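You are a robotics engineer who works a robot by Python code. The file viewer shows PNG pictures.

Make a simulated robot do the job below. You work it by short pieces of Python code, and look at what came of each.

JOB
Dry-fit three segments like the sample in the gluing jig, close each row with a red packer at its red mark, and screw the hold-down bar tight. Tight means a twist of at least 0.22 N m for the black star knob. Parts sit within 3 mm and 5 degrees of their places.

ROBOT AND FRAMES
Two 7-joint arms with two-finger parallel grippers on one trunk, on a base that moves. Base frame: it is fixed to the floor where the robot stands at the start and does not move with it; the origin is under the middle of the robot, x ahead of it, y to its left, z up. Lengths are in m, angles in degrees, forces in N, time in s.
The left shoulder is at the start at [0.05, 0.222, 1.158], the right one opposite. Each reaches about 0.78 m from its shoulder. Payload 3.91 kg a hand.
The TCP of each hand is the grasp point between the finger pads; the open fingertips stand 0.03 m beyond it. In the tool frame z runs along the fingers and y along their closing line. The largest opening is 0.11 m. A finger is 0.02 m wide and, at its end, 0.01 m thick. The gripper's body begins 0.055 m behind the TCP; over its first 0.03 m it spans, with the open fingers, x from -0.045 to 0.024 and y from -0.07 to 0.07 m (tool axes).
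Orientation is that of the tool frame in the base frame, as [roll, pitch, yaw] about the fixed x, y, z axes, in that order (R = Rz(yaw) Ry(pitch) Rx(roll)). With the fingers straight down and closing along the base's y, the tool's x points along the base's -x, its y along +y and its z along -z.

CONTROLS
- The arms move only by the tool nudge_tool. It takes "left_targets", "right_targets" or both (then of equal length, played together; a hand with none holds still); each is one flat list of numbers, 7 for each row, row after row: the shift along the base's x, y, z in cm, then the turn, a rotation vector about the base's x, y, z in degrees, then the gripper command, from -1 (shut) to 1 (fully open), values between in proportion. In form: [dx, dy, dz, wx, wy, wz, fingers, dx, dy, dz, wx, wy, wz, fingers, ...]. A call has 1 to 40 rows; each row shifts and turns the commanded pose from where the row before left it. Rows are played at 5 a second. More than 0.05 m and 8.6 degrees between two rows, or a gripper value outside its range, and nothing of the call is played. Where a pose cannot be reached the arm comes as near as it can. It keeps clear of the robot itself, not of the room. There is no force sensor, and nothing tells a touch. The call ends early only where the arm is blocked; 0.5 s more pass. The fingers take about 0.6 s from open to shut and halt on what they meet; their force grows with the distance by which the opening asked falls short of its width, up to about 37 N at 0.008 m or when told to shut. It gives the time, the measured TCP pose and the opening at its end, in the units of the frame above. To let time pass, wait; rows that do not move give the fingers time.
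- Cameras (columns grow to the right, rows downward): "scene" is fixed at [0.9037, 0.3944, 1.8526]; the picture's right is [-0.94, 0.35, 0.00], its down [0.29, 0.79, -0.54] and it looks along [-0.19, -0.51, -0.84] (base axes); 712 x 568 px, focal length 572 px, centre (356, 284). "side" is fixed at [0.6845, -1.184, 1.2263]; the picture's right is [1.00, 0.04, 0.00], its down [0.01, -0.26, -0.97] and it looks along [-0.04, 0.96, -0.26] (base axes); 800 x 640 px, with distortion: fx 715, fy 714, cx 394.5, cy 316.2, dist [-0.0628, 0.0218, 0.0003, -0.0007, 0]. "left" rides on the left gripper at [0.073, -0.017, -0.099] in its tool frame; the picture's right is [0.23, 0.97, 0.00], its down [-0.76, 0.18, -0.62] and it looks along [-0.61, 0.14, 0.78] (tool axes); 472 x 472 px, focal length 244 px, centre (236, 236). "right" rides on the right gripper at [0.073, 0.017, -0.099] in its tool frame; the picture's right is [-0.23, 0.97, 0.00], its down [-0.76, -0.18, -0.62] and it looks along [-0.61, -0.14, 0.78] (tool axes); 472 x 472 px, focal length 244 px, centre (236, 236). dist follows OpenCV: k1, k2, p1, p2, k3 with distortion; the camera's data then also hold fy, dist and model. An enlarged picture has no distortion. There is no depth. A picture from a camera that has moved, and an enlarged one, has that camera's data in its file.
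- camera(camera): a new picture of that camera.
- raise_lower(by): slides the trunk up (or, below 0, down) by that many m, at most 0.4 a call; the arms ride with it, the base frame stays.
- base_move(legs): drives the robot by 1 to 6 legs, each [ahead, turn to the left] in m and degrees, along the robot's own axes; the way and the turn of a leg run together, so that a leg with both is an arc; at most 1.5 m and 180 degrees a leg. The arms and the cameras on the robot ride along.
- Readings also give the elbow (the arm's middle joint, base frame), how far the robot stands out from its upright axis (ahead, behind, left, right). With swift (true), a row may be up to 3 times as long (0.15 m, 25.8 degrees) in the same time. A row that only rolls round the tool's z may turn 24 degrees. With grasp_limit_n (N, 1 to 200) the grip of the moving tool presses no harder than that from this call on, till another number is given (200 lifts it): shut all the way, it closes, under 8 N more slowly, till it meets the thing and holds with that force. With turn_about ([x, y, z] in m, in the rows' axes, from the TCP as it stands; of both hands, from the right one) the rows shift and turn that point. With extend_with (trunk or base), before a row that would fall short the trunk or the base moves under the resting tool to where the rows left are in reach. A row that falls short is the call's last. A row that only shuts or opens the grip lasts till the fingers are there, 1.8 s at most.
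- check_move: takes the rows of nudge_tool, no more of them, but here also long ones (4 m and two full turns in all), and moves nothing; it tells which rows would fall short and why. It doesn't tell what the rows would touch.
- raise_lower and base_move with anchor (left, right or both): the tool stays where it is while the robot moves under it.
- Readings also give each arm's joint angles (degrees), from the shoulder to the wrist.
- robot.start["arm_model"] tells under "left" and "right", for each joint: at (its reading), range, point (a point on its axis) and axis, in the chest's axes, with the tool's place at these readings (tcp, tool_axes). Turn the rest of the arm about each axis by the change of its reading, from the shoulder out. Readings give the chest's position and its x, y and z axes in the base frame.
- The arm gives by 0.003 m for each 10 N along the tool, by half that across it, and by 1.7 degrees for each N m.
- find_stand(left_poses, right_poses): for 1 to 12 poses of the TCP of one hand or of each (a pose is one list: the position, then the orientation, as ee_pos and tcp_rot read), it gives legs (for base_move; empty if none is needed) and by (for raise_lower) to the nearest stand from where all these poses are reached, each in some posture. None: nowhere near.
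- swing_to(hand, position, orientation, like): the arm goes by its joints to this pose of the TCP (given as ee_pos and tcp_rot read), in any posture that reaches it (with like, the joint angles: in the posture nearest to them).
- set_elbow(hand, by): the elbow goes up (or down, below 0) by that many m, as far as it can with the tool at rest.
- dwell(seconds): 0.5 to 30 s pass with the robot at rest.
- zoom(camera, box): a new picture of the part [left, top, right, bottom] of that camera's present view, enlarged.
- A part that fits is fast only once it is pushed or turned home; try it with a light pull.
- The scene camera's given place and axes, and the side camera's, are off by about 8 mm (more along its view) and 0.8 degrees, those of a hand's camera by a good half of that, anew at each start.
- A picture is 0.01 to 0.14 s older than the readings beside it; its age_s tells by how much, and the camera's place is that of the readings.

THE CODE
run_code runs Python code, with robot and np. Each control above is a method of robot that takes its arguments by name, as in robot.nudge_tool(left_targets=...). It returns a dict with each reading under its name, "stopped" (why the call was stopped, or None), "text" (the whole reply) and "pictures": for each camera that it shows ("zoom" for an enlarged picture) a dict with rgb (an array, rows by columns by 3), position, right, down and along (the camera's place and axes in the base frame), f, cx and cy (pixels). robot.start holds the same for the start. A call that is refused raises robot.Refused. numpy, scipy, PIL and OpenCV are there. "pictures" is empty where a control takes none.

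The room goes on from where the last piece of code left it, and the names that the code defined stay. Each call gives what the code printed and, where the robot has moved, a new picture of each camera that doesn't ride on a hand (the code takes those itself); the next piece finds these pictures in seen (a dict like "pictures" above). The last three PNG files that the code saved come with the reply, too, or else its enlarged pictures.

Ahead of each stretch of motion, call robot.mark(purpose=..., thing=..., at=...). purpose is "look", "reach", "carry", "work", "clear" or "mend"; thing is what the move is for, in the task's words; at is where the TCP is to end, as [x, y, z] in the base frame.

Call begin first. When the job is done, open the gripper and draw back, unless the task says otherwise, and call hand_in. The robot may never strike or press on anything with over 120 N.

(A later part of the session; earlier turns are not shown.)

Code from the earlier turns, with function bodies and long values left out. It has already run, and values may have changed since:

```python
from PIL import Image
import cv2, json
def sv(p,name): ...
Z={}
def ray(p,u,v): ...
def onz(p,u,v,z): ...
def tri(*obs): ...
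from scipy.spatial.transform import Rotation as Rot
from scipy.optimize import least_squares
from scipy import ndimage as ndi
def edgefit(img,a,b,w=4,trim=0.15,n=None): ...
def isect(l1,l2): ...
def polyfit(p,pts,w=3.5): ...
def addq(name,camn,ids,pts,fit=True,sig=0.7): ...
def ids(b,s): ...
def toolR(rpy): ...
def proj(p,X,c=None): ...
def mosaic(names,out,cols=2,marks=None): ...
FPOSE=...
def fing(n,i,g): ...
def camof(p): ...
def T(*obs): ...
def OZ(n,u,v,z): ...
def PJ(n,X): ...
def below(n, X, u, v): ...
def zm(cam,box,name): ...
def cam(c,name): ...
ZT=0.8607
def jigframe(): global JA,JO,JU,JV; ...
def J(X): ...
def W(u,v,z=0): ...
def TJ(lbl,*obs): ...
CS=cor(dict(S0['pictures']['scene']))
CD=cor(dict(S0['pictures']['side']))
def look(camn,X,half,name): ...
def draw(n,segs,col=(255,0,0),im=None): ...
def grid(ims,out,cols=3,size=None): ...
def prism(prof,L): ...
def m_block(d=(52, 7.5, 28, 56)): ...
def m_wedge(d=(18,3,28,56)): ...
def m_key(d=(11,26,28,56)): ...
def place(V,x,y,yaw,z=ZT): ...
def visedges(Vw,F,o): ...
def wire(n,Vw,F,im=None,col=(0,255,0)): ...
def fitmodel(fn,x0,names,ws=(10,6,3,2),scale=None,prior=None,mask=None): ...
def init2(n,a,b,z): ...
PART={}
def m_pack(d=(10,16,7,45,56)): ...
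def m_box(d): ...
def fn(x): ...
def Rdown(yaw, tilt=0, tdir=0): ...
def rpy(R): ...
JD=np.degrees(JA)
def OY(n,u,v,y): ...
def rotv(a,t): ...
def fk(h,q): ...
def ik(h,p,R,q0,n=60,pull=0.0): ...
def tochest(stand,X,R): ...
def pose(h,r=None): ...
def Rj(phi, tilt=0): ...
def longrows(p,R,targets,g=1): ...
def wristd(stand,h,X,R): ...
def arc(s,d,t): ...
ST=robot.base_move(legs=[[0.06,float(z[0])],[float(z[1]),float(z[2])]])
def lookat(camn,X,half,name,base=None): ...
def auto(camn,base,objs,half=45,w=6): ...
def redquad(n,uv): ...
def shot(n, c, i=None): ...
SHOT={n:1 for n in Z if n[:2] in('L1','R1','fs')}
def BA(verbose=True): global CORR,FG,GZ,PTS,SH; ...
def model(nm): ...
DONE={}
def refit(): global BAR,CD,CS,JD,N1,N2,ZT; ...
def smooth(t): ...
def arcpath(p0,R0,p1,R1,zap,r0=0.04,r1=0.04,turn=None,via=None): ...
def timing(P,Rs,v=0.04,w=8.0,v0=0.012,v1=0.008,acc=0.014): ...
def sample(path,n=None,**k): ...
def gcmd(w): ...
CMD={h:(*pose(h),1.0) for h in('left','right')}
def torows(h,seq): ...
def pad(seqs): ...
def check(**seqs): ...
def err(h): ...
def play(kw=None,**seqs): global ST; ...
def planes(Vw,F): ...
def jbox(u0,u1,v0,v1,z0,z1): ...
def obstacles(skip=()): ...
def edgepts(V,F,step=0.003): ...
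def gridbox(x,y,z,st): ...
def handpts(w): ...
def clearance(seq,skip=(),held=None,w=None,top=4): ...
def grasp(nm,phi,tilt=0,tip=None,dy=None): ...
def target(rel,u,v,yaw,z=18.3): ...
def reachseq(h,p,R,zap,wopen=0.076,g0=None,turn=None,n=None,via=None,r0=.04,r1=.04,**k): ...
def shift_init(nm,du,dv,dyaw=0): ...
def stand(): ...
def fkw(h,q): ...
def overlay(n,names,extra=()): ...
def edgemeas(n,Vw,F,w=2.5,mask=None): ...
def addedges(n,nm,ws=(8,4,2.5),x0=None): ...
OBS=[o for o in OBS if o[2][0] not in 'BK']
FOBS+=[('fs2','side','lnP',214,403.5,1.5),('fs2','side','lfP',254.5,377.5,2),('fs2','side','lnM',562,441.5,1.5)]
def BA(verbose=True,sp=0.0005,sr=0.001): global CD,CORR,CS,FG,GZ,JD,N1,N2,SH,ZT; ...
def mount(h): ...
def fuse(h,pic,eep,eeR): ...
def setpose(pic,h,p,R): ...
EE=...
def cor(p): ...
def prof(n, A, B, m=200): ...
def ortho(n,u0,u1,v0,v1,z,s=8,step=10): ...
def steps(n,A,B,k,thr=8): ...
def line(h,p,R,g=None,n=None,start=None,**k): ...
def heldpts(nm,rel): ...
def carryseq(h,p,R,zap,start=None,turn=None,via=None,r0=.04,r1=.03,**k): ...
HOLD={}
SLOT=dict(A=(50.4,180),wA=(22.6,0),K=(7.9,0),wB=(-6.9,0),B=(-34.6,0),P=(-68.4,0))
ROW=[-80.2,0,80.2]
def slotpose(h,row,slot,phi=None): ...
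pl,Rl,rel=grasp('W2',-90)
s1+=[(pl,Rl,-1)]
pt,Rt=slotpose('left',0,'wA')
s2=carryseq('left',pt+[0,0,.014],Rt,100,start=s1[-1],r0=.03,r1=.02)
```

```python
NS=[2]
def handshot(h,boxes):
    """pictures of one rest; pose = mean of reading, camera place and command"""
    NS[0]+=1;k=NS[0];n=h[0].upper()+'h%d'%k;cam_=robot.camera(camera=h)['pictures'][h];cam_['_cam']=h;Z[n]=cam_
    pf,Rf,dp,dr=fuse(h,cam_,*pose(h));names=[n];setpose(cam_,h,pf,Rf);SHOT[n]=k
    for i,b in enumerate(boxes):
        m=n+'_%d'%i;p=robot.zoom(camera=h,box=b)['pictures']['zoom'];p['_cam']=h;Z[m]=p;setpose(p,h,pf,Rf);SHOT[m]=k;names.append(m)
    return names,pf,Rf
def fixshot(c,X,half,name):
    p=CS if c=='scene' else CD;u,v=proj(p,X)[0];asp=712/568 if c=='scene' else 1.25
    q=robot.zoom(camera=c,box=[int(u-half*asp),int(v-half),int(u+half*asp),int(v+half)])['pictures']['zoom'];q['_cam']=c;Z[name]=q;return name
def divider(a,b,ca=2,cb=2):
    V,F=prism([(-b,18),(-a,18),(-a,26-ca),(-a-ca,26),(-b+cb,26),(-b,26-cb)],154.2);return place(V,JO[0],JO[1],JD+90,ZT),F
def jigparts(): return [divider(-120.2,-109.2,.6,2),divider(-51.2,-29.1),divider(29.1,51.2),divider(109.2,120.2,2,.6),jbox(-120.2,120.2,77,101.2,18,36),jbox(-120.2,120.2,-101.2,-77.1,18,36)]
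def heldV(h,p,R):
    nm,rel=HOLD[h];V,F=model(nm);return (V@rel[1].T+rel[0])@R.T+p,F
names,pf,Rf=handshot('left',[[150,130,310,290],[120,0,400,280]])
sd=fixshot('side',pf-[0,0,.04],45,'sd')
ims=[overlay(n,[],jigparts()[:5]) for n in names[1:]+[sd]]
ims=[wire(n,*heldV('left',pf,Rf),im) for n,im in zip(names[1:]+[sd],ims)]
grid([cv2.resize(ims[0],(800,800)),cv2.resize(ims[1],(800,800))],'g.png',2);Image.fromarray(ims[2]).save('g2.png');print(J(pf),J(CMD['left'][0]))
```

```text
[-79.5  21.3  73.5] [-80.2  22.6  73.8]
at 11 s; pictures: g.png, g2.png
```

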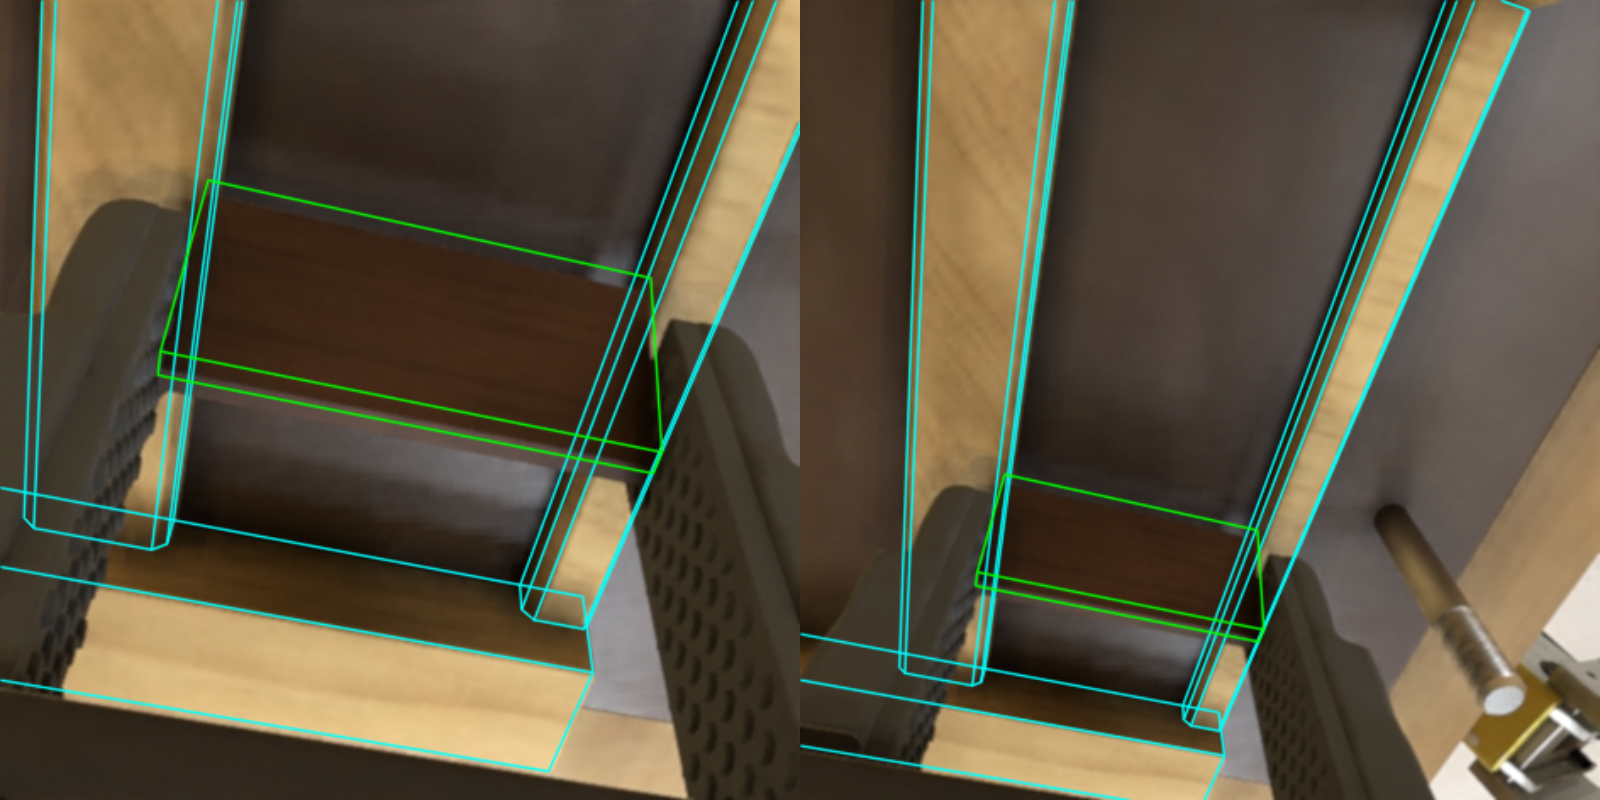

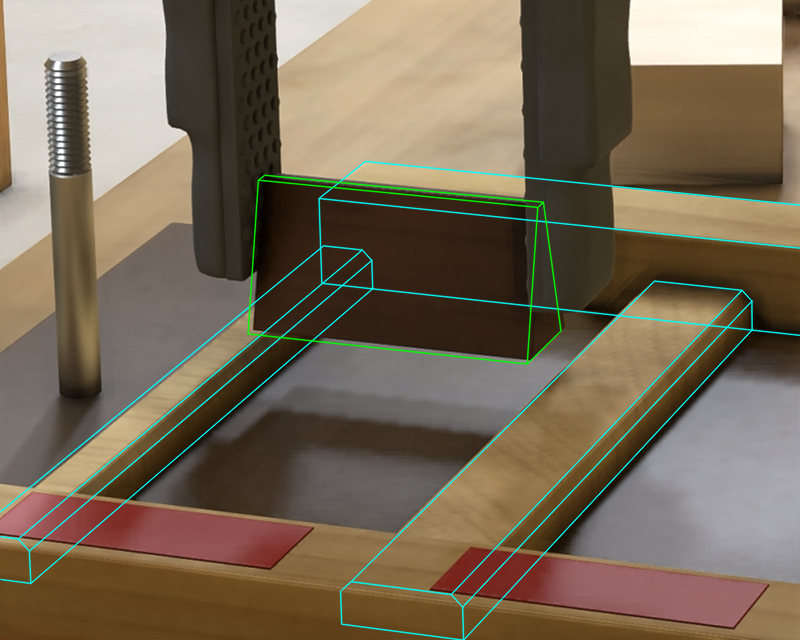

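```python
def hullmask(n,Xs,shape,grow=4):
    m=np.zeros(shape[:2],np.uint8)
    for X in Xs:
        p=cor(n);ok=(X-p['position'])@p['along']>0.01
        if ok.sum()<3: continue
        uv=np.clip(PJ(n,X[ok]),-2e4,2e4);cv2.fillConvexPoly(m,cv2.convexHull(uv.round().astype(np.int32)),1)
    return cv2.dilate(m,np.ones((2*grow+1,)*2,np.uint8))>0
def boxc(x,y,z): return np.array([[a,b,c] for a in x for b in y for c in z])
def fingerboxes(p,R,w):
    B=[boxc((-.0105,.0105),(s*(w/2+.0003),s*(w/2+.012)),(0,.03)) for s in(1,-1)]+[boxc((-.013,.013),(s*(w/2+.0003),s*(w/2+.017)),(-.055,.003)) for s in(1,-1)]+[boxc((-.045,.026),(-.072,.072),(-.085,-.054))]
    return [b@R.T+p for b in B]
def placedV(skip=()):
    return [(place(model(k)[0],*x[:3],x[3]),model(k)[1]) for k,x in PART.items() if len(x)>3 and k not in skip]
def jigsegs():
    S=[]
    for a,b in[(-120.2,-109.2),(-51.2,-29.1),(29.1,51.2),(109.2,120.2)]:
        if a>-100: S+=[((a+2,-70,26),(a+2,70,26))]
        if b<100: S+=[((b-2,-70,26),(b-2,70,26))]
    S+=[((-120,-70,25.7),(-120,70,25.7)),((120,-70,25.7),(120,70,25.7))]
    for s in(1,-1): S+=[((-118,s*77.2,35.8),(118,s*77.2,35.8))]
    for u in ROW:
        q=[(u+26,-98.2,36.2),(u-26,-98.2,36.2),(u-26,-80.2,36.2),(u+26,-80.2,36.2)];S+=[(q[i],q[(i+1)%4]) for i in range(4)]
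    return [(W(*a),W(*b)) for a,b in S]
def segmeas(n,segs,mask,w=4,d=np.zeros(3)):
    im=Z[n]['rgb'].astype(float);H,W_=im.shape[:2];out=[];p=cor(n)
    for j,(A,B) in enumerate(segs):
        X=np.linspace(A,B,max(6,int(np.linalg.norm(B-A)/.002)))[1:-1]+d;X=X[(X-p['position'])@p['along']>0.03]
        if len(X)<3: continue
        uv=PJ(n,X);t=uv[-1]-uv[0];t/=np.linalg.norm(t);nn=np.array([-t[1],t[0]])
        ok=(uv[:,0]>6)&(uv[:,1]>6)&(uv[:,0]<W_-7)&(uv[:,1]<H-7);X=X[ok];uv=uv[ok]
        if len(X)<3: continue
        ok=~mask[uv[:,1].astype(int),uv[:,0].astype(int)];X=X[ok];uv=uv[ok]
        if len(X)<3: continue
        off=np.arange(-w,w+.01,.25);P=uv[:,None]+off[None,:,None]*nn
        Vv=sum(np.stack([ndi.map_coordinates(im[...,c],[P[...,1]+k*t[1],P[...,0]+k*t[0]],order=1,mode='nearest') for c in range(3)],-1) for k in(-2,0,2))/3
        G=np.linalg.norm(ndi.gaussian_filter1d(Vv,3,axis=1,order=1,mode='nearest'),axis=-1)*4;k=G.argmax(1);ok=(G.max(1)>10)&(k>0)&(k<len(off)-1)
        if ok.sum()>=3: out.append((j,X[ok]-d,P[np.arange(len(X)),k][ok],nn))
    return out
def jigfix(h,names,pf,Rf,verbose=True):
    w=ST[h+'_gripper_width'];occ=fingerboxes(pf,Rf,w)+[v for v,_ in placedV()]+([heldV(h,pf,Rf)[0]] if HOLD.get(h) else []);segs=jigsegs();d=np.zeros(3)
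    for ww in(5,3):
        M=[(n,m) for n in names for m in segmeas(n,segs,hullmask(n,occ,Z[n]['rgb'].shape,6),ww,d)]
        def res(x): return np.concatenate([((PJ(n,X+x)-Q)@nn)/np.sqrt(max(1,len(X)/6))/1.0 for n,(j,X,Q,nn) in M]+[x/.0006])
        d=least_squares(res,d,loss='cauchy',x_scale=.001).x
    if verbose: print('jig edges',[(j,len(X),round(float(np.median((PJ(n,X+d)-Q)@nn)),1)) for n,(j,X,Q,nn) in M])
    return pf-d
def fitheld(h,hn,sides,p,R):
    nm,rel=HOLD[h];V,F=model(nm);w=ST[h+'_gripper_width']
    def rl(x): return rel[0]+x[:3],rotv([0,1,0],np.radians(x[3]))@rel[1]
    def fn(x): t,Rr=rl(x);return (V@Rr.T+t)@R.T+p,F
    fb=fingerboxes(p,R,w);mk={}
    for n in [hn]+sides:
        o=cor(n)['position'];yy=(o-p)@R[:,1];near=[b for b,s in zip(fb,(1,-1,1,-1,0)) if s==0 or s*yy>w/2]
        mk[n]=hullmask(n,near,Z[n]['rgb'].shape,2)
    def mask(n,Q):
        m=mk[n];return ~m[np.clip(Q[:,1].astype(int),0,m.shape[0]-1),np.clip(Q[:,0].astype(int),0,m.shape[1]-1)]
    x,r,k=fitmodel(fn,np.zeros(4),[hn]+sides,ws=(10,6,3,2.5),scale=[.001,.001,.001,1],prior=[.0006,.0001,.0004,.15],mask=mask)
    print('in hand',(x[:3]*1000).round(1),round(x[3],2),r,k);return rl(x)
def measure(h,row,show='g.png',side=True):
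    names,pf,Rf=handshot(h,[[150,130,310,290] if h=='left' else [162,130,322,290],[96,0,376,280]])
    p=jigfix(h,names[1:],pf,Rf);print('fused',J(pf),'vision',J(p),'cmd',J(CMD[h][0]))
    for n in names: setpose(Z[n],h,p,Rf)
    sides=[fixshot('side',heldV(h,p,Rf)[0].mean(0),45,'sd')]
    nm=HOLD[h][0];HOLD[h]=(nm,fitheld(h,names[1],sides if side else [],p,Rf))
    ims=[wire(n,*heldV(h,p,Rf),draw(n,jigsegs(),(0,255,255))) for n in names[1:]+sides]
    grid([cv2.resize(i,(int(i.shape[1]*640/i.shape[0]),640)) for i in ims],show,3)
    rel=HOLD[h][1];Rp=Rf@rel[1];print('part at',J(p+Rf@rel[0]),'yaw',round(np.degrees(np.arctan2(Rp[1,0],Rp[0,0]))-JD,2),'lean',np.degrees([Rp[:,2]@JU,Rp[:,2]@JV]).round(2))
    return p,Rf
pv,Rv=measure('left',0)
```

```text
jig edges [(0, 29, 0.8), (1, 4, 2.6), (2, 14, -0.6), (6, 14, -0.4), (8, 34, 0.0), (0, 50, 0.3), (1, 14, 2.3), (2, 40, -0.2), (6, 43, -0.2), (8, 35, 0.0)]
fused [-79.5  21.3  73.5] vision [-79.6  21.8  72.6] cmd [-80.2  22.6  73.8]
in hand [-1.7 -0.1 -0.7] -0.16 0.26 347
part at [-79.3  23.6  31.9] yaw 180.11 lean [-0.25 -0.2 ]
at 11 s; pictures: none, as the robot has not moved
```

View /workdir/runs/start0/g.png

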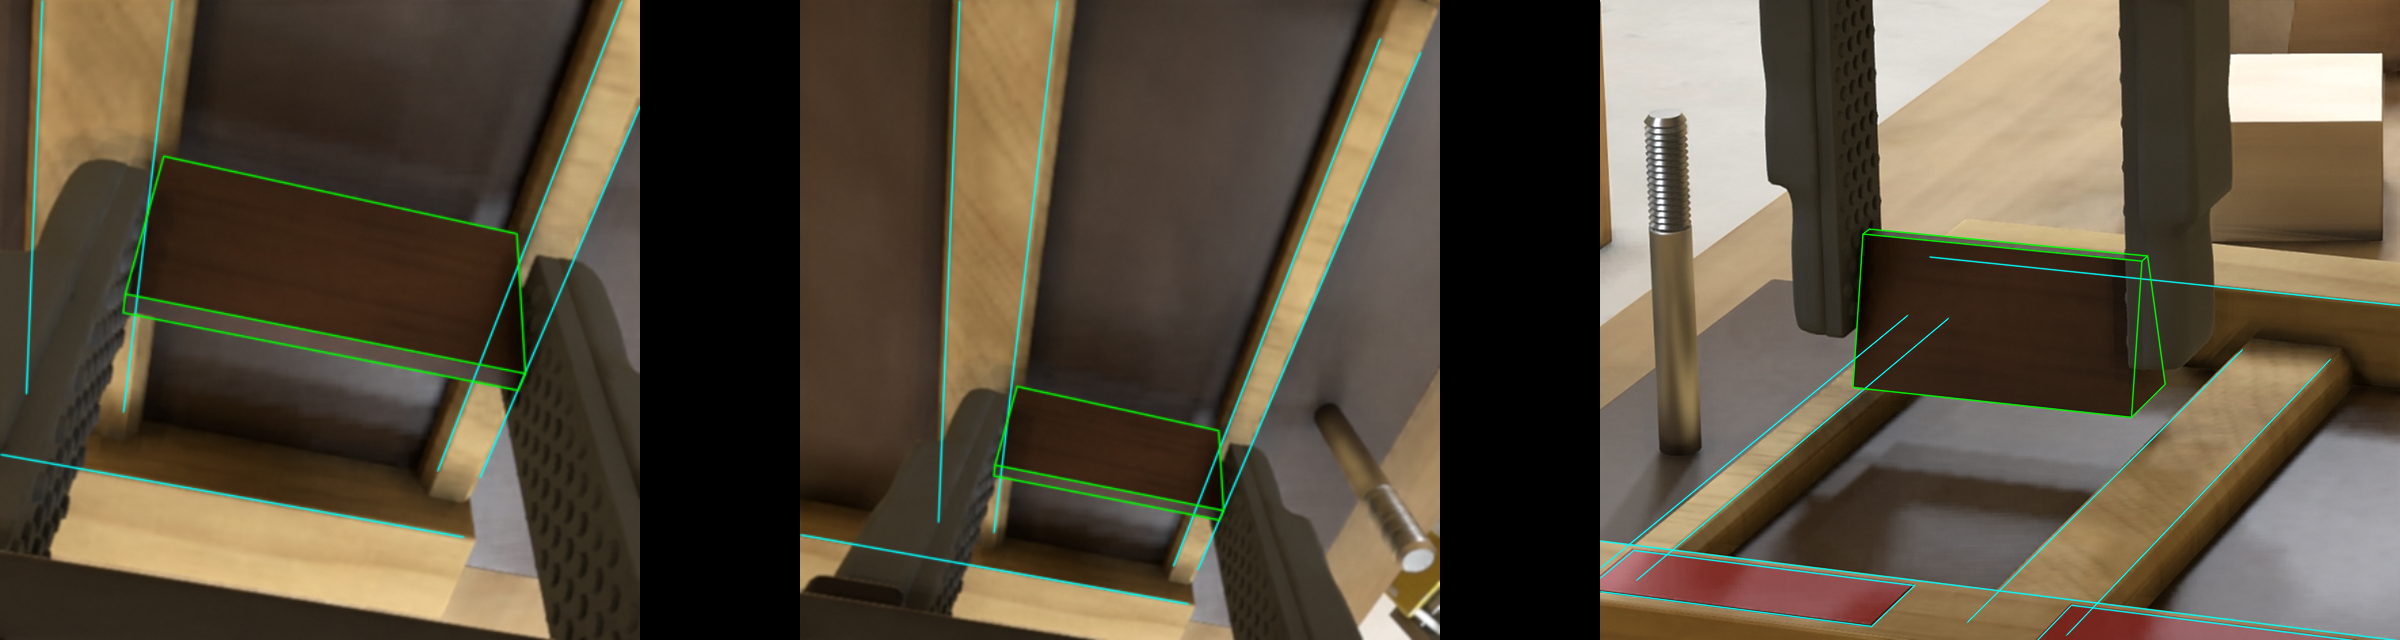

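```python
def setdown(h,row,slot,pv,Rv,wrel=0.066,z=18.1,slide=None):
    nm,rel=HOLD[h];Rc=CMD[h][1]
    CMD[h]=(pv,Rot.from_matrix([Rv,Rc]).mean().as_matrix(),CMD[h][2])
    pt,Rt=slotpose(h,row,slot,np.degrees(np.arctan2(Rv[1,0],Rv[0,0]))-JD);pt=pt+[0,0,(z-18.3)/1000]
    # keep the measured lean of the hand: only yaw and position are corrected
    d=pt-pv;pm=pt.copy();pm[2]=pv[2]+0.4*d[2]
    seq=[(pm,Rt,-1)]+line(h,pt,Rt,start=(pm,Rt,-1),v0=.008,v1=.005)
    if slide: pt=pt+JV*slide/1000;seq+=[(pt,Rt,-1)]
    seq+=[(pt,Rt,-1),(pt,Rt,gcmd(wrel))]
    c=W(ROW[row],SLOT[slot][0]+(slide or 0),18);PART[nm]=[c[0],c[1],JD+SLOT[slot][1],c[2]]
    return seq
robot.mark(purpose='carry',thing='dark wedge to the near row of the jig',at=W(-80,21,59).tolist())
s=setdown('left',0,'wA',pv,Rv);play(left=s);HOLD['left']=None
names,pf,Rf=handshot('left',[[130,100,330,300]]);sd=fixshot('side',W(-80,22,30),45,'sd')
grid([overlay(names[1],['W2']),overlay(sd,['W2'])],'p1.png',2)
pl,Rl,rel=grasp('B3',-38)
s1=reachseq('left',pl,Rl,105,r0=.035,r1=.035);print(len(s1),check(left=s1),clearance(s1))
```

```text
left t 12.5 at [-80.5  19.3  59. ] err [-0.2 -1.7  0.1] [-0.34  0.4   0.1 ] w 0.0663 q [104, 6, -113, 102, -80, 66, 6] chest z 1.1588
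13 every row is in reach [('hand', 'W2', np.float64(4.8), '1/13'), ('hand', 'T1', np.float64(6.6), '1/13'), ('hand', 'B3', np.float64(10.0), '12/13'), ('hand', 'd1', np.float64(20.3), '1/13')]
at 13 s; pictures: scene, side, p1.png
```

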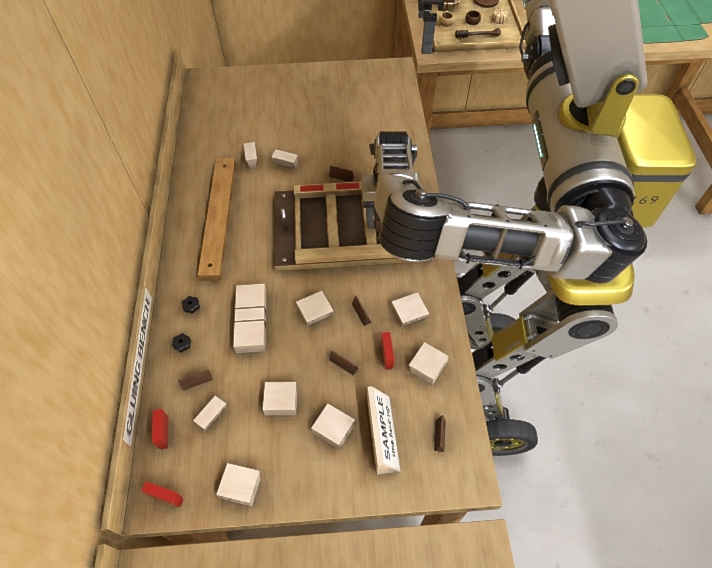

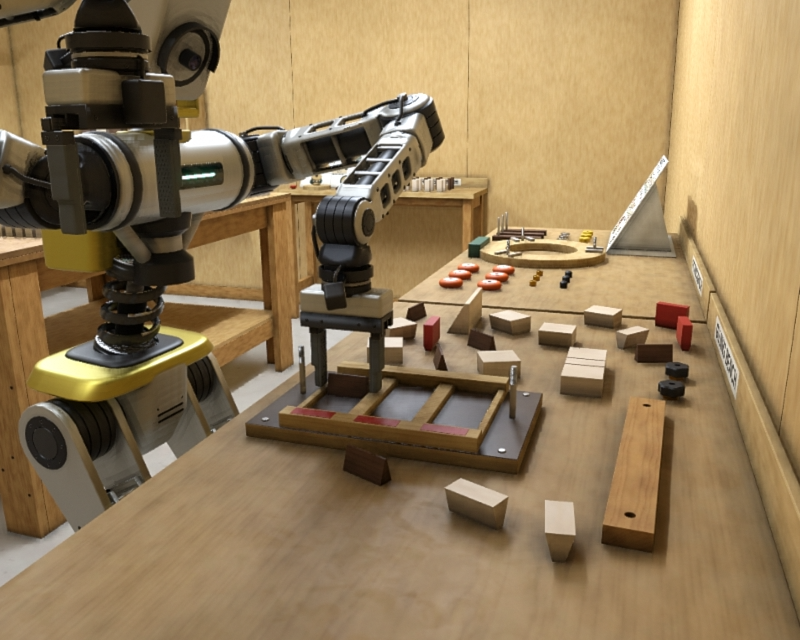

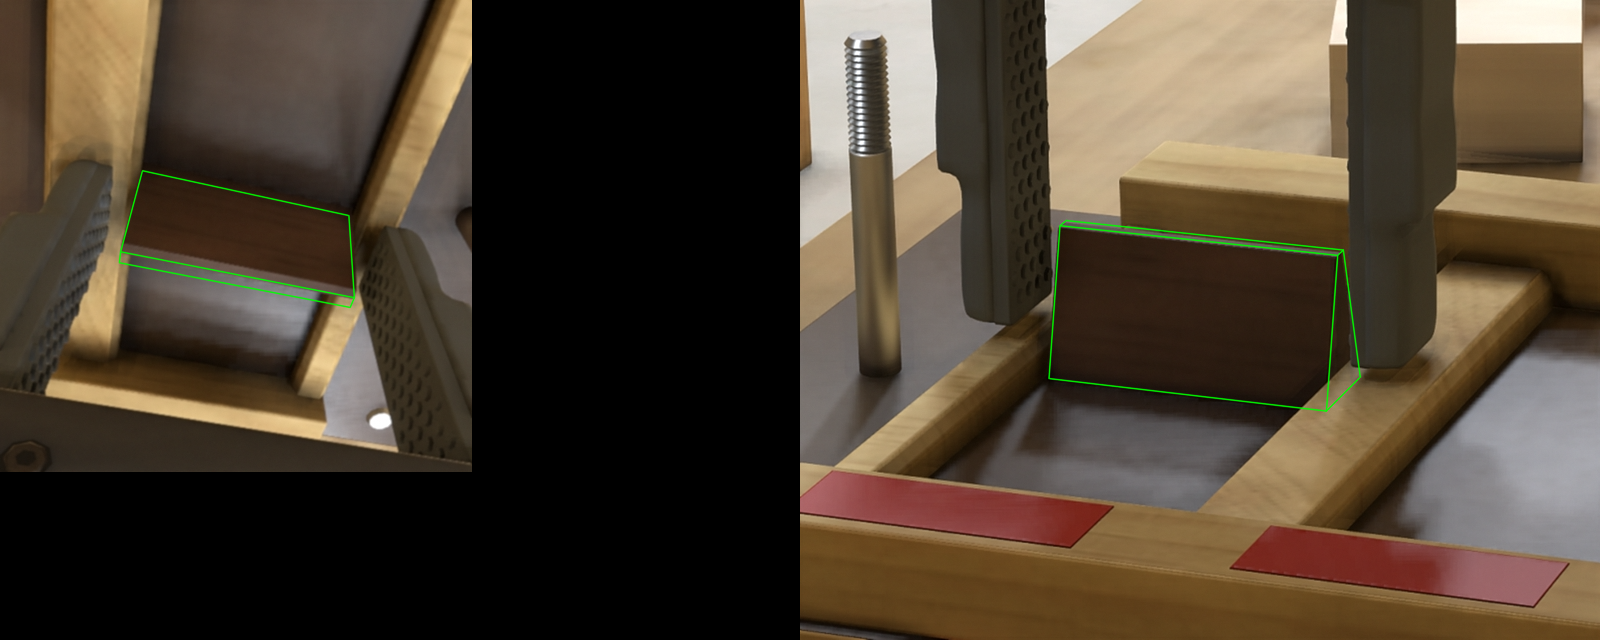

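```python
def fitplaced(nm,names,mask=None,prior=(.001,.002,1.5)):
    V,F=model(nm);x0=PART[nm];c0=J([x0[0],x0[1],x0[3]])
    def fn(x): c=W(x[0]*1000,x[1]*1000,18);return place(V,c[0],c[1],x[2]+JD,c[2]),F
    x,r,k=fitmodel(fn,[c0[0]/1000,c0[1]/1000,x0[2]-JD],names,ws=(9,5,3,2.5),scale=[.001,.001,1],prior=prior,mask=mask)
    c=W(x[0]*1000,x[1]*1000,18);PART[nm]=[c[0],c[1],x[2]+JD,c[2]];print(nm,'u,v',(x[:2]*1000).round(1),'yaw',round(x[2],1),r,k)
pv=jigfix('left',names[1:],pf,Rf);print(J(pf),J(pv),J(CMD['left'][0]))
setpose(Z[names[1]],'left',pv,Rf);fitplaced('W2',[names[1]])
robot.mark(purpose='reach',thing='end block of the first segment',at=pl.tolist())
play(left=s1+[(pl,Rl,-1)]);HOLD['left']=('B3',rel);DONE['B3']=1
n=fixshot('scene',W(-80,22,30),30,'sc');fitplaced('W2',[n]);Image.fromarray(overlay(n,['W2'])).save('p2.png');cam('left','Lg')
```

```text
jig edges [(0, 39, 0.3), (1, 32, 0.9), (2, 8, -1.1), (6, 30, -0.5)]
[-80.2  19.   58.9] [-79.9  19.1  60.5] [-80.3  21.   58.9]
W2 u,v [-79.8  21.1] yaw 0.0 0.22 138
left t 16.8 at [-123.   343.2   44. ] err [ 0.2 -1.7  2.5] [-0.14 -0.02  0.21] w 0.0551 q [107, 80, -124, 137, -101, 76, 24] chest z 1.1571
W2 u,v [-79.9  21.2] yaw -0.2 0.43 177
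at 17 s; pictures: scene, side, p2.png, Lg.png
```

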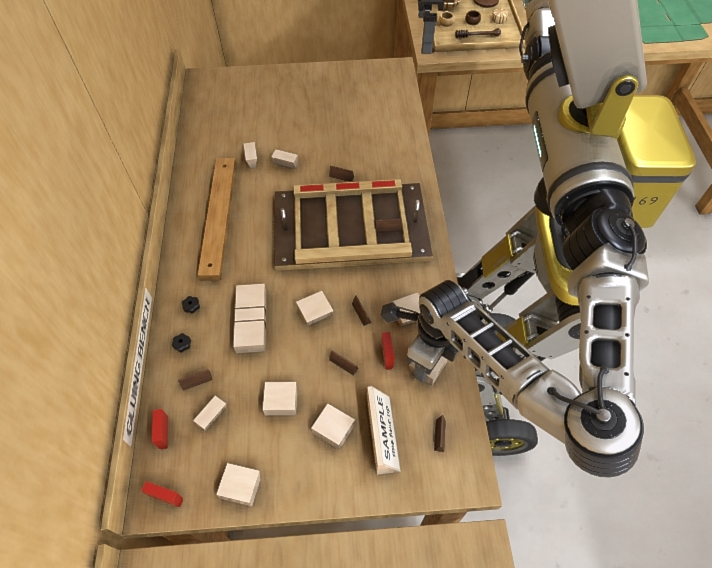

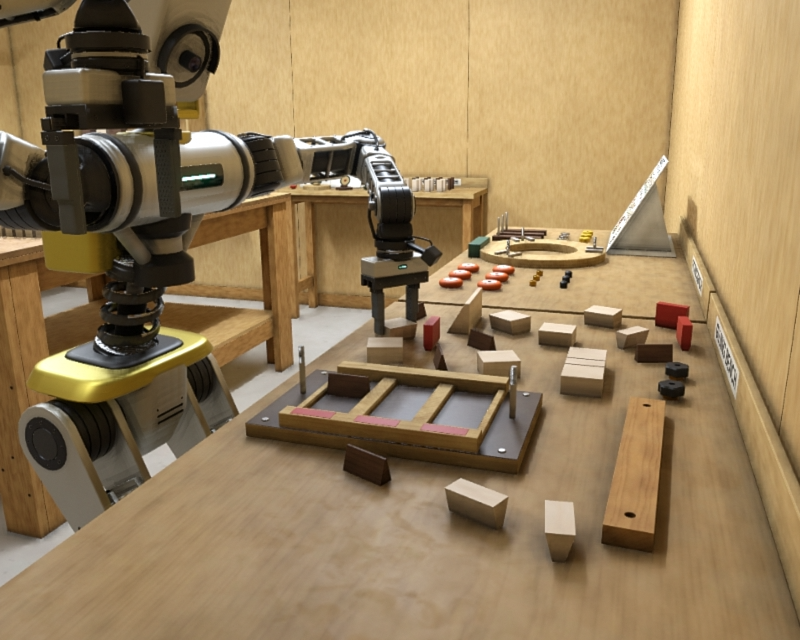

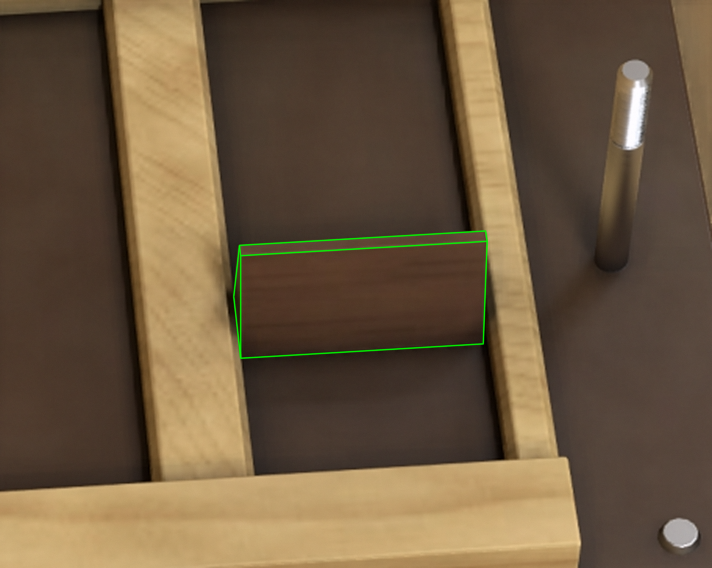

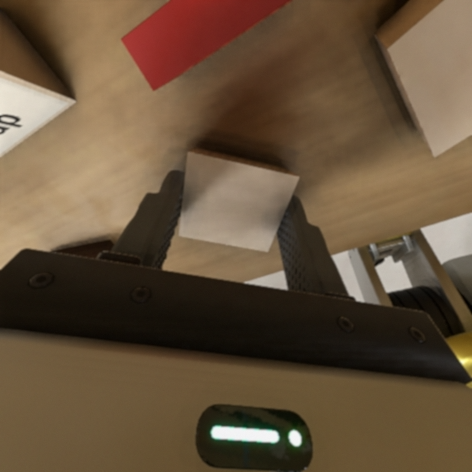

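```python
pr,Rr,relr=grasp('W1',90)
robot.mark(purpose='reach',thing='second dark wedge of the first segment',at=pr.tolist())
ph=pr+[0,0,.09]
ST=robot.swing_to(hand='right',position=ph.tolist(),orientation=rpy(Rr),like=[100,44,-95,98,-84,88,-17]);print(ST['text'])
CMD['right']=(ph,Rr,1.0);print(err('right'))
names,pf,Rf=handshot('right',[[180,60,330,210],[100,0,350,250]])
grid([Z[names[0]]['rgb'],overlay(names[1],['W1']),draw(names[2],jigsegs(),(0,255,255),overlay(names[2],['W1','W2']))],'p3.png',3);print(J(pf),J(ph))
```

```text
t: 21.1
left_ee_pos: [0.6278, 0.022, 0.9026]
left_tcp_rot: [179.9, -0.1, -54.1]
left_gripper_width: 0.0553
left_joint angles: [107.2, 79.7, -124.8, 136.5, -100.9, 75.4, 23.9]
left_elbow: [0.5522, 0.2919, 1.17]
right_ee_pos: [0.6197, -0.4907, 0.99]
right_tcp_rot: [-179.9, 0.0, 51.4]
right_gripper_width: 0.1102
right_joint angles: [97.5, 43.8, -96.0, 98.0, -84.8, 88.4, -18.5]
right_elbow: [0.3675, -0.6309, 1.1874]
trunk travel left (down, up): [-0.4, 0.082]
robot x, y, heading: [0.2588, -0.1463, -20.9]
stands out: [0.533, 0.293, 0.578, 0.479]
chest position: [0.2569, -0.1445, 1.1586]
chest axes: [[0.9345, -0.3559, 0.0], [0.3559, 0.9345, 0.0], [0.0, 0.0, 1.0]]
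(array([-1. , -0.4, -0.2]), array([0.04, 0.09, 0.27]))
[  10.5 -151.6  131.5] [  10.6 -151.7  131.5]
at 21 s; pictures: scene, side, p3.png
```

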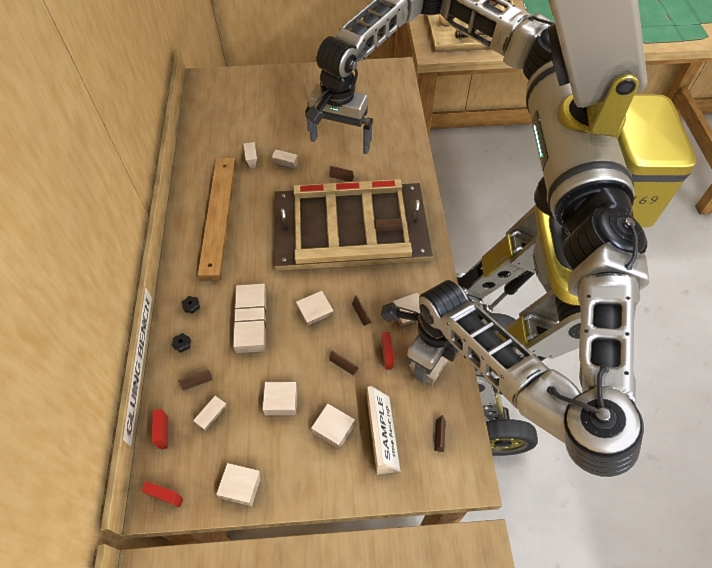

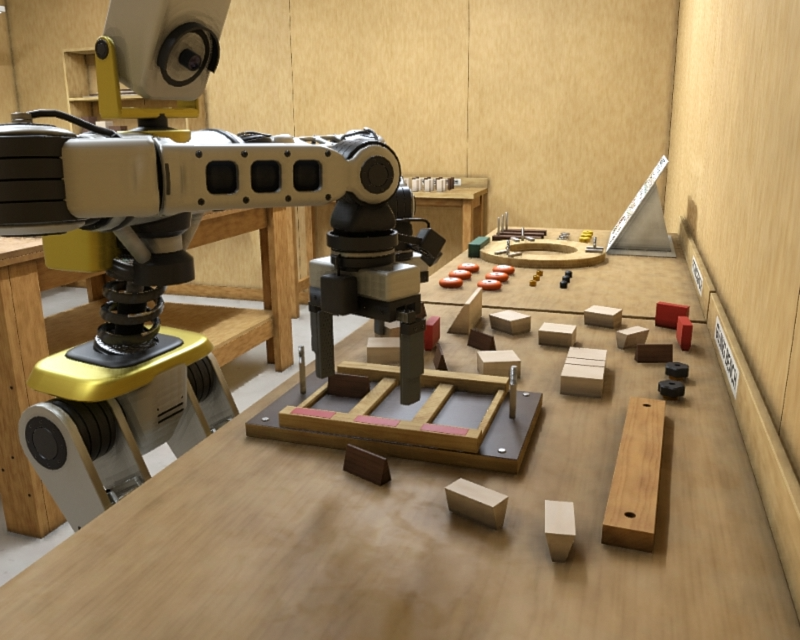

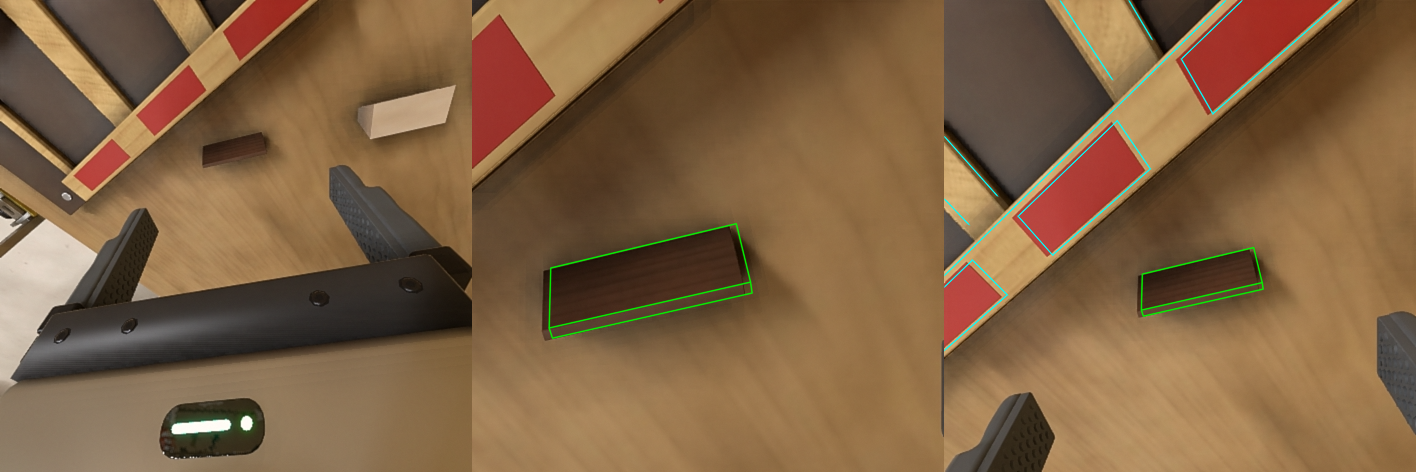

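```python
k=NS[0];rn=names
def extra(h,box,base,tag):
    m=base+'_'+tag;p=robot.zoom(camera=h,box=box)['pictures']['zoom'];p['_cam']=h;Z[m]=p;setpose(p,h,*Z[base]['tcp']);SHOT[m]=SHOT[base];return m
def around(base,X,half,tag):
    u,v=PJ(base,X)[0];u=np.clip(u,half,472-half);v=np.clip(v,half,472-half)
    return extra(camof(Z[base]),[int(u-half),int(v-half),int(u-half)+2*half,int(v-half)+2*half],base,tag)
for m in '12':
    q=np.array([PTS['M'+m+'_'+c] for c in 'abcd']);n=around(rn[0],q.mean(0),55,'M'+m);uv=PJ(n,q-JU*.0023);f=redquad(n,uv);print((f-.5-uv).round(1).tolist())
    for cc,(u,v) in zip('abcd',f): OBS.append((n,'right','M'+m+'_'+cc,u,v,1.0))
for nm,n in[('W1',rn[1]),('K2',around(rn[0],np.r_[PART['K2'][:2],ZT+.014],62,'K2'))]:
    c=np.r_[PART[nm][:2],ZT]-JU*.0023;print(addedges(n,nm,x0=[c[0],c[1],PART[nm][2],ZT]))
for c,n in(('side','fr3'),('scene','fr4')):
    fixshot(c,pf+Rf@[0,0,.015],55 if c=='side' else 32,n);FPOSE[n]={'right':(pf,Rf,ST['right_gripper_width'])};SHOT[n]=k
    print({i:PJ(n,fing(n,'r'+i,FG))[0].round(1).tolist() for i in('nP','fP','nM','fM')})
mosaic(['fr3','fr4'],'p4.png')
```

```text
[[-3.6, -3.3], [-6.3, -1.1], [-3.9, 0.7], [-1.6, -1.3]]
[[-0.3, -6.7], [-3.9, -3.1], [-2.7, -1.6], [0.4, -6.1]]
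(array([-1.9,  0.7,  0.5]), np.float64(0.21), 0.25, 10)
(array([-2. ,  1.1,  0.9]), np.float64(-0.23), 0.36, 14)
{'nP': [678.3, 459.0], 'fP': [604.1, 492.0], 'nM': [225.7, 319.0], 'fM': [150.0, 346.3]}
{'nP': [135.3, 312.1], 'fP': [163.0, 259.3], 'nM': [564.9, 413.0], 'fM': [589.6, 358.6]}
at 21 s; pictures: p4.png
```

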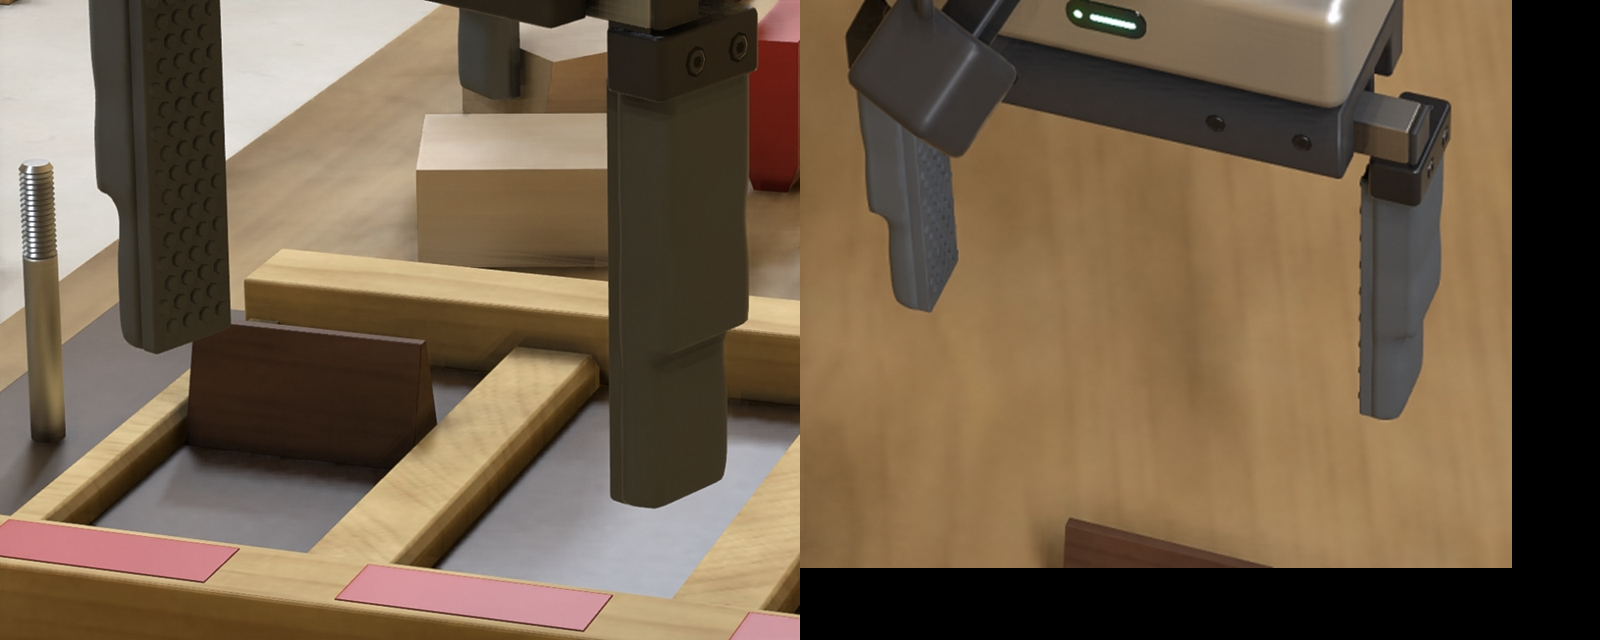

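```python
FOBS+=[('fr3','side','rfP',611,501.5,1.5),('fr3','side','rnM',231.5,327.5,1.5),('fr3','side','rfM',156,354.5,2),('fr4','scene','rnP',131,313.5,1.5),('fr4','scene','rfP',158.5,260,2),('fr4','scene','rnM',561,415,1.5)]
def reBA(**k):
    JP={n:(J([x[0],x[1],x[3]]),x[2]-JD) for n,x in PART.items() if len(x)>3};BA(**k)
    for n,(c,a) in JP.items(): c=W(*c);PART[n]=[c[0],c[1],a+JD,c[2]]
reBA(verbose=False);print(ZT,JO,JD)
print([J(PTS[i]) for i in('s1','s2','s3','s4','T1','T2')],[J(np.mean([PTS['M'+m+'_'+c] for c in 'abcd'],0)) for m in '123'])
print('true-cmd',J(Z[rn[0]]['tcp'][0]+SH[('right',k)][:3])-J(CMD['right'][0]))
pr,Rr,relr=grasp('W1',90);HOLD['right']=('W1',relr)
s1=line('right',pr,Rr);s1=[(a,b,gcmd(.076)) for a,b,c in s1]+[(pr,Rr,-1)]
SLOT['wB']=(-9.0,0);pt,Rt=slotpose('right',0,'wB')
s2=carryseq('right',pt+[0,0,.014],Rt,110,start=s1[-1],r0=.03,r1=.015)
print(check(right=s1+s2),clearance(s1[:-1]),clearance(s2,skip=['W1'],held=heldpts('W1',relr),w=.056))
```

```text
{'scene': (array([-0.0004,  0.0045, -0.0032]), array([ 0.42,  0.31, -0.05])), 'side': (array([ 0.0021,  0.0023, -0.003 ]), array([-0.08,  0.35, -0.5 ])), 'left': (array([0.0025, 0.0015, 0.001 ]), array([-0.2 ,  0.35,  0.23])), 'right': (array([-0.0006, -0.0004, -0.0037]), array([-0.39, -0.17, -0.26]))} [-0.0002  0.001   0.0003] [0.8867 0.895 ]
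shots {('left', 0): ([0.1, 0.4, -0.4], [0.01, 0.0, 0.0]), ('left', 1): ([0.2, -0.6, -0.1], [-0.02, 0.0, 0.01]), ('left', 2): ([-0.3, 0.3, 0.3], [-0.0, 0.01, 0.0]), ('right', 0): ([-0.5, 0.1, 0.2], [0.01, 0.01, 0.01]), ('right', 1): ([0.4, -0.5, 0.4], [-0.02, -0.0, -0.01]), ('right', 6): ([1.1, -1.0, -0.8], [-0.02, -0.03, -0.0])}
moved {'s1': [-0.0, 0.0, 0.0], 's2': [0.0, 0.0, 0.0], 's3': [-0.0, 0.0, -0.0], 's4': [0.1, 0.0, -0.0]} studs 0.2807871905643288
0.858651038331864 [ 0.6521 -0.3417  0.8587] -15.906099212765525
[array([145.6, -88.2,  19.3]), array([-145.6,  -88.2,   19.8]), array([145.5,  88.2,  19.8]), array([-145.5,   88.2,   19.8]), array([-140.3,    7.9,   83.8]), array([140.5,   8.2,  84.3])] [array([-80.5, -89.2,  36.4]), array([ -0.1, -89.4,  36.3]), array([ 80.2, -89.4,  36.3])]
true-cmd [ 1.1 -0.5 -0.7]
every row is in reach [('hand', 'W1', np.float64(10.0), '3/5'), ('hand', 'f-', np.float64(18.5), '5/5'), ('hand', 'plate', np.float64(20.7), '5/5'), ('hand', 'd1', np.float64(42.5), '5/5')] [('load', 'd0', np.float64(6.3), '9/9'), ('load', 'd1', np.float64(6.3), '9/9'), ('hand', 'T1', np.float64(11.8), '8/9'), ('load', 'plate', np.float64(14.3), '9/9')]
at 21 s; pictures: scene, side
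```

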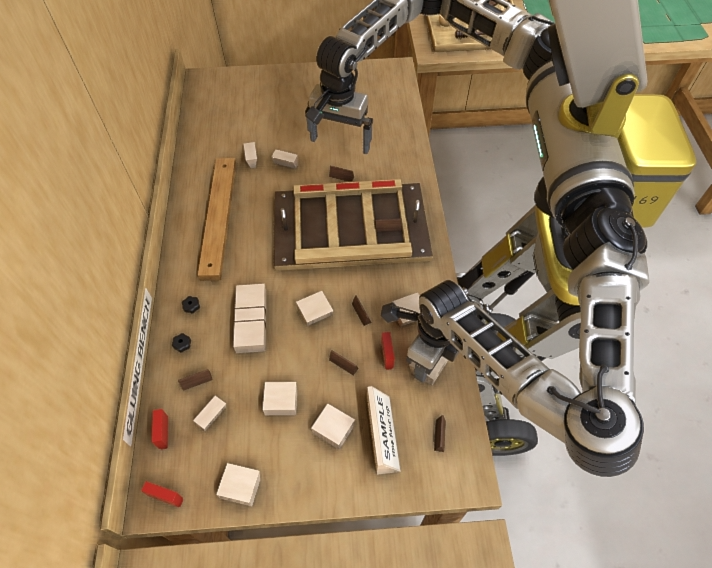

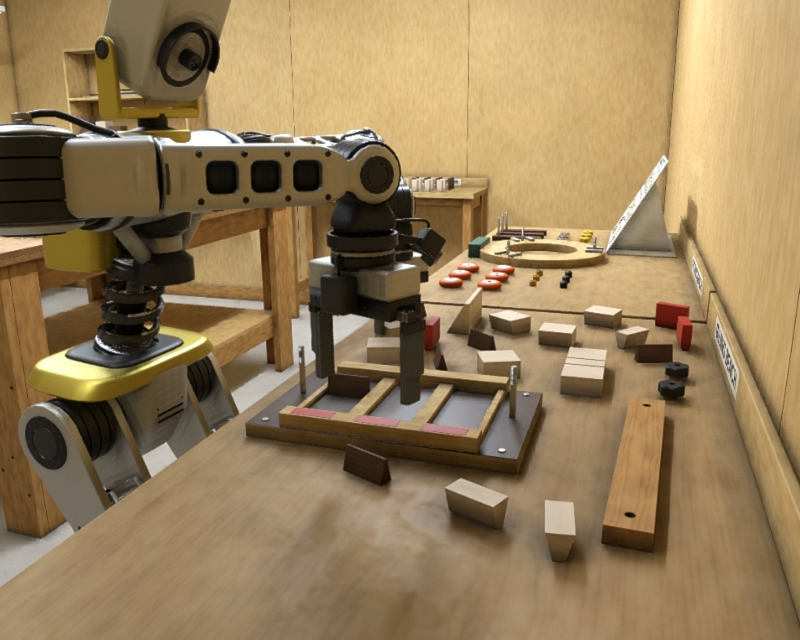

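```python
CMD['right']=(CMD['right'][0]+SH[('right',k)][:3]*.7,CMD['right'][1],1.0)
def jigfix(h,names,pf,Rf,verbose=False):
    w=ST[h+'_gripper_width'];occ=fingerboxes(pf,Rf,w)+[v for v,_ in placedV()]+([heldV(h,pf,Rf)[0]] if HOLD.get(h) else []);segs=jigsegs();d=np.zeros(3)
    for ww in(6,4,3):
        M=[(n,m) for n in names for m in segmeas(n,segs,hullmask(n,occ,Z[n]['rgb'].shape,6),ww,d)]
        def res(x): return np.concatenate([((PJ(n,X+x)-Q)@nn)/np.sqrt(max(1,len(X)/6))/1.0 for n,(j,X,Q,nn) in M]+[x/.0007])
        d=least_squares(res,d,loss='cauchy',x_scale=.001).x
    print('jig edges',[(j,len(X),round(float(np.median((PJ(n,X+d)-Q)@nn)),1)) for n,(j,X,Q,nn) in M])
    return pf-d
def measure(h,row,show='pm.png',side=True):
    names,pf,Rf=handshot(h,[[150,120,310,280] if h=='left' else [162,120,322,280],[90,0,380,290]])
    p=jigfix(h,names[2:],pf,Rf);print('fused',J(pf),'vision',J(p),'cmd',J(CMD[h][0]))
    for n in names: setpose(Z[n],h,p,Rf)
    sides=[fixshot('side',heldV(h,p,Rf)[0].mean(0),45,'sd')]
    nm=HOLD[h][0];HOLD[h]=(nm,fitheld(h,names[1],sides if side else [],p,Rf))
    ims=[wire(n,*heldV(h,p,Rf),draw(n,jigsegs(),(0,255,255))) for n in names[1:]+sides]
    Image.fromarray(np.concatenate([cv2.resize(i,(int(i.shape[1]*560/i.shape[0]),560)) for i in ims],1)).save(show)
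    rel=HOLD[h][1];Rp=Rf@rel[1];print('part at',J(p+Rf@rel[0]),'yaw',round(np.degrees(np.arctan2(Rp[1,0],Rp[0,0]))-JD,2),'lean',np.degrees([Rp[:,2]@JU,Rp[:,2]@JV]).round(2))
    return p,Rf
s1=[(a,b,gcmd(.076)) for a,b,c in line('right',pr,Rr)]+[(pr,Rr,-1)]
robot.mark(purpose='reach',thing='second dark wedge of the first segment',at=pr.tolist())
play(dict(grasp_limit_n=15),right=s1);DONE['W1']=1
assert 0.05<ST['right_gripper_width']<0.058
robot.mark(purpose='carry',thing='dark wedge to the near row of the jig',at=pt.tolist())
play(right=s2);pv,Rv=measure('right',0)
```

```text
right t 24.3 at [   9.2 -151.3   41.2] err [-1.4  0.4 -0.3] [-0.18  0.08 -0.23] w 0.0553 q [88, 43, -100, 97, -93, 79, -17] chest z 1.1585
right t 26.6 at [-80.7  -8.6  76.4] err [-0.5  0.4  2.6] [-0.   -0.1  -0.09] w 0.0553 q [93, 28, -99, 114, -91, 82, -8] chest z 1.154
jig edges [(0, 40, 0.2), (1, 27, 1.9), (2, 41, -1.2), (6, 46, -0.2), (8, 33, -0.0)]
fused [-80.1  -8.5  76.2] vision [-80.5  -8.8  75.2] cmd [-80.2  -9.   73.8]
in hand [ 0.1  0.9 -1.6] -0.33 0.29 359
part at [-79.5  -8.6  35.3] yaw 179.87 lean [-0.08  0.24]
at 27 s; pictures: scene, side, pm.png
```

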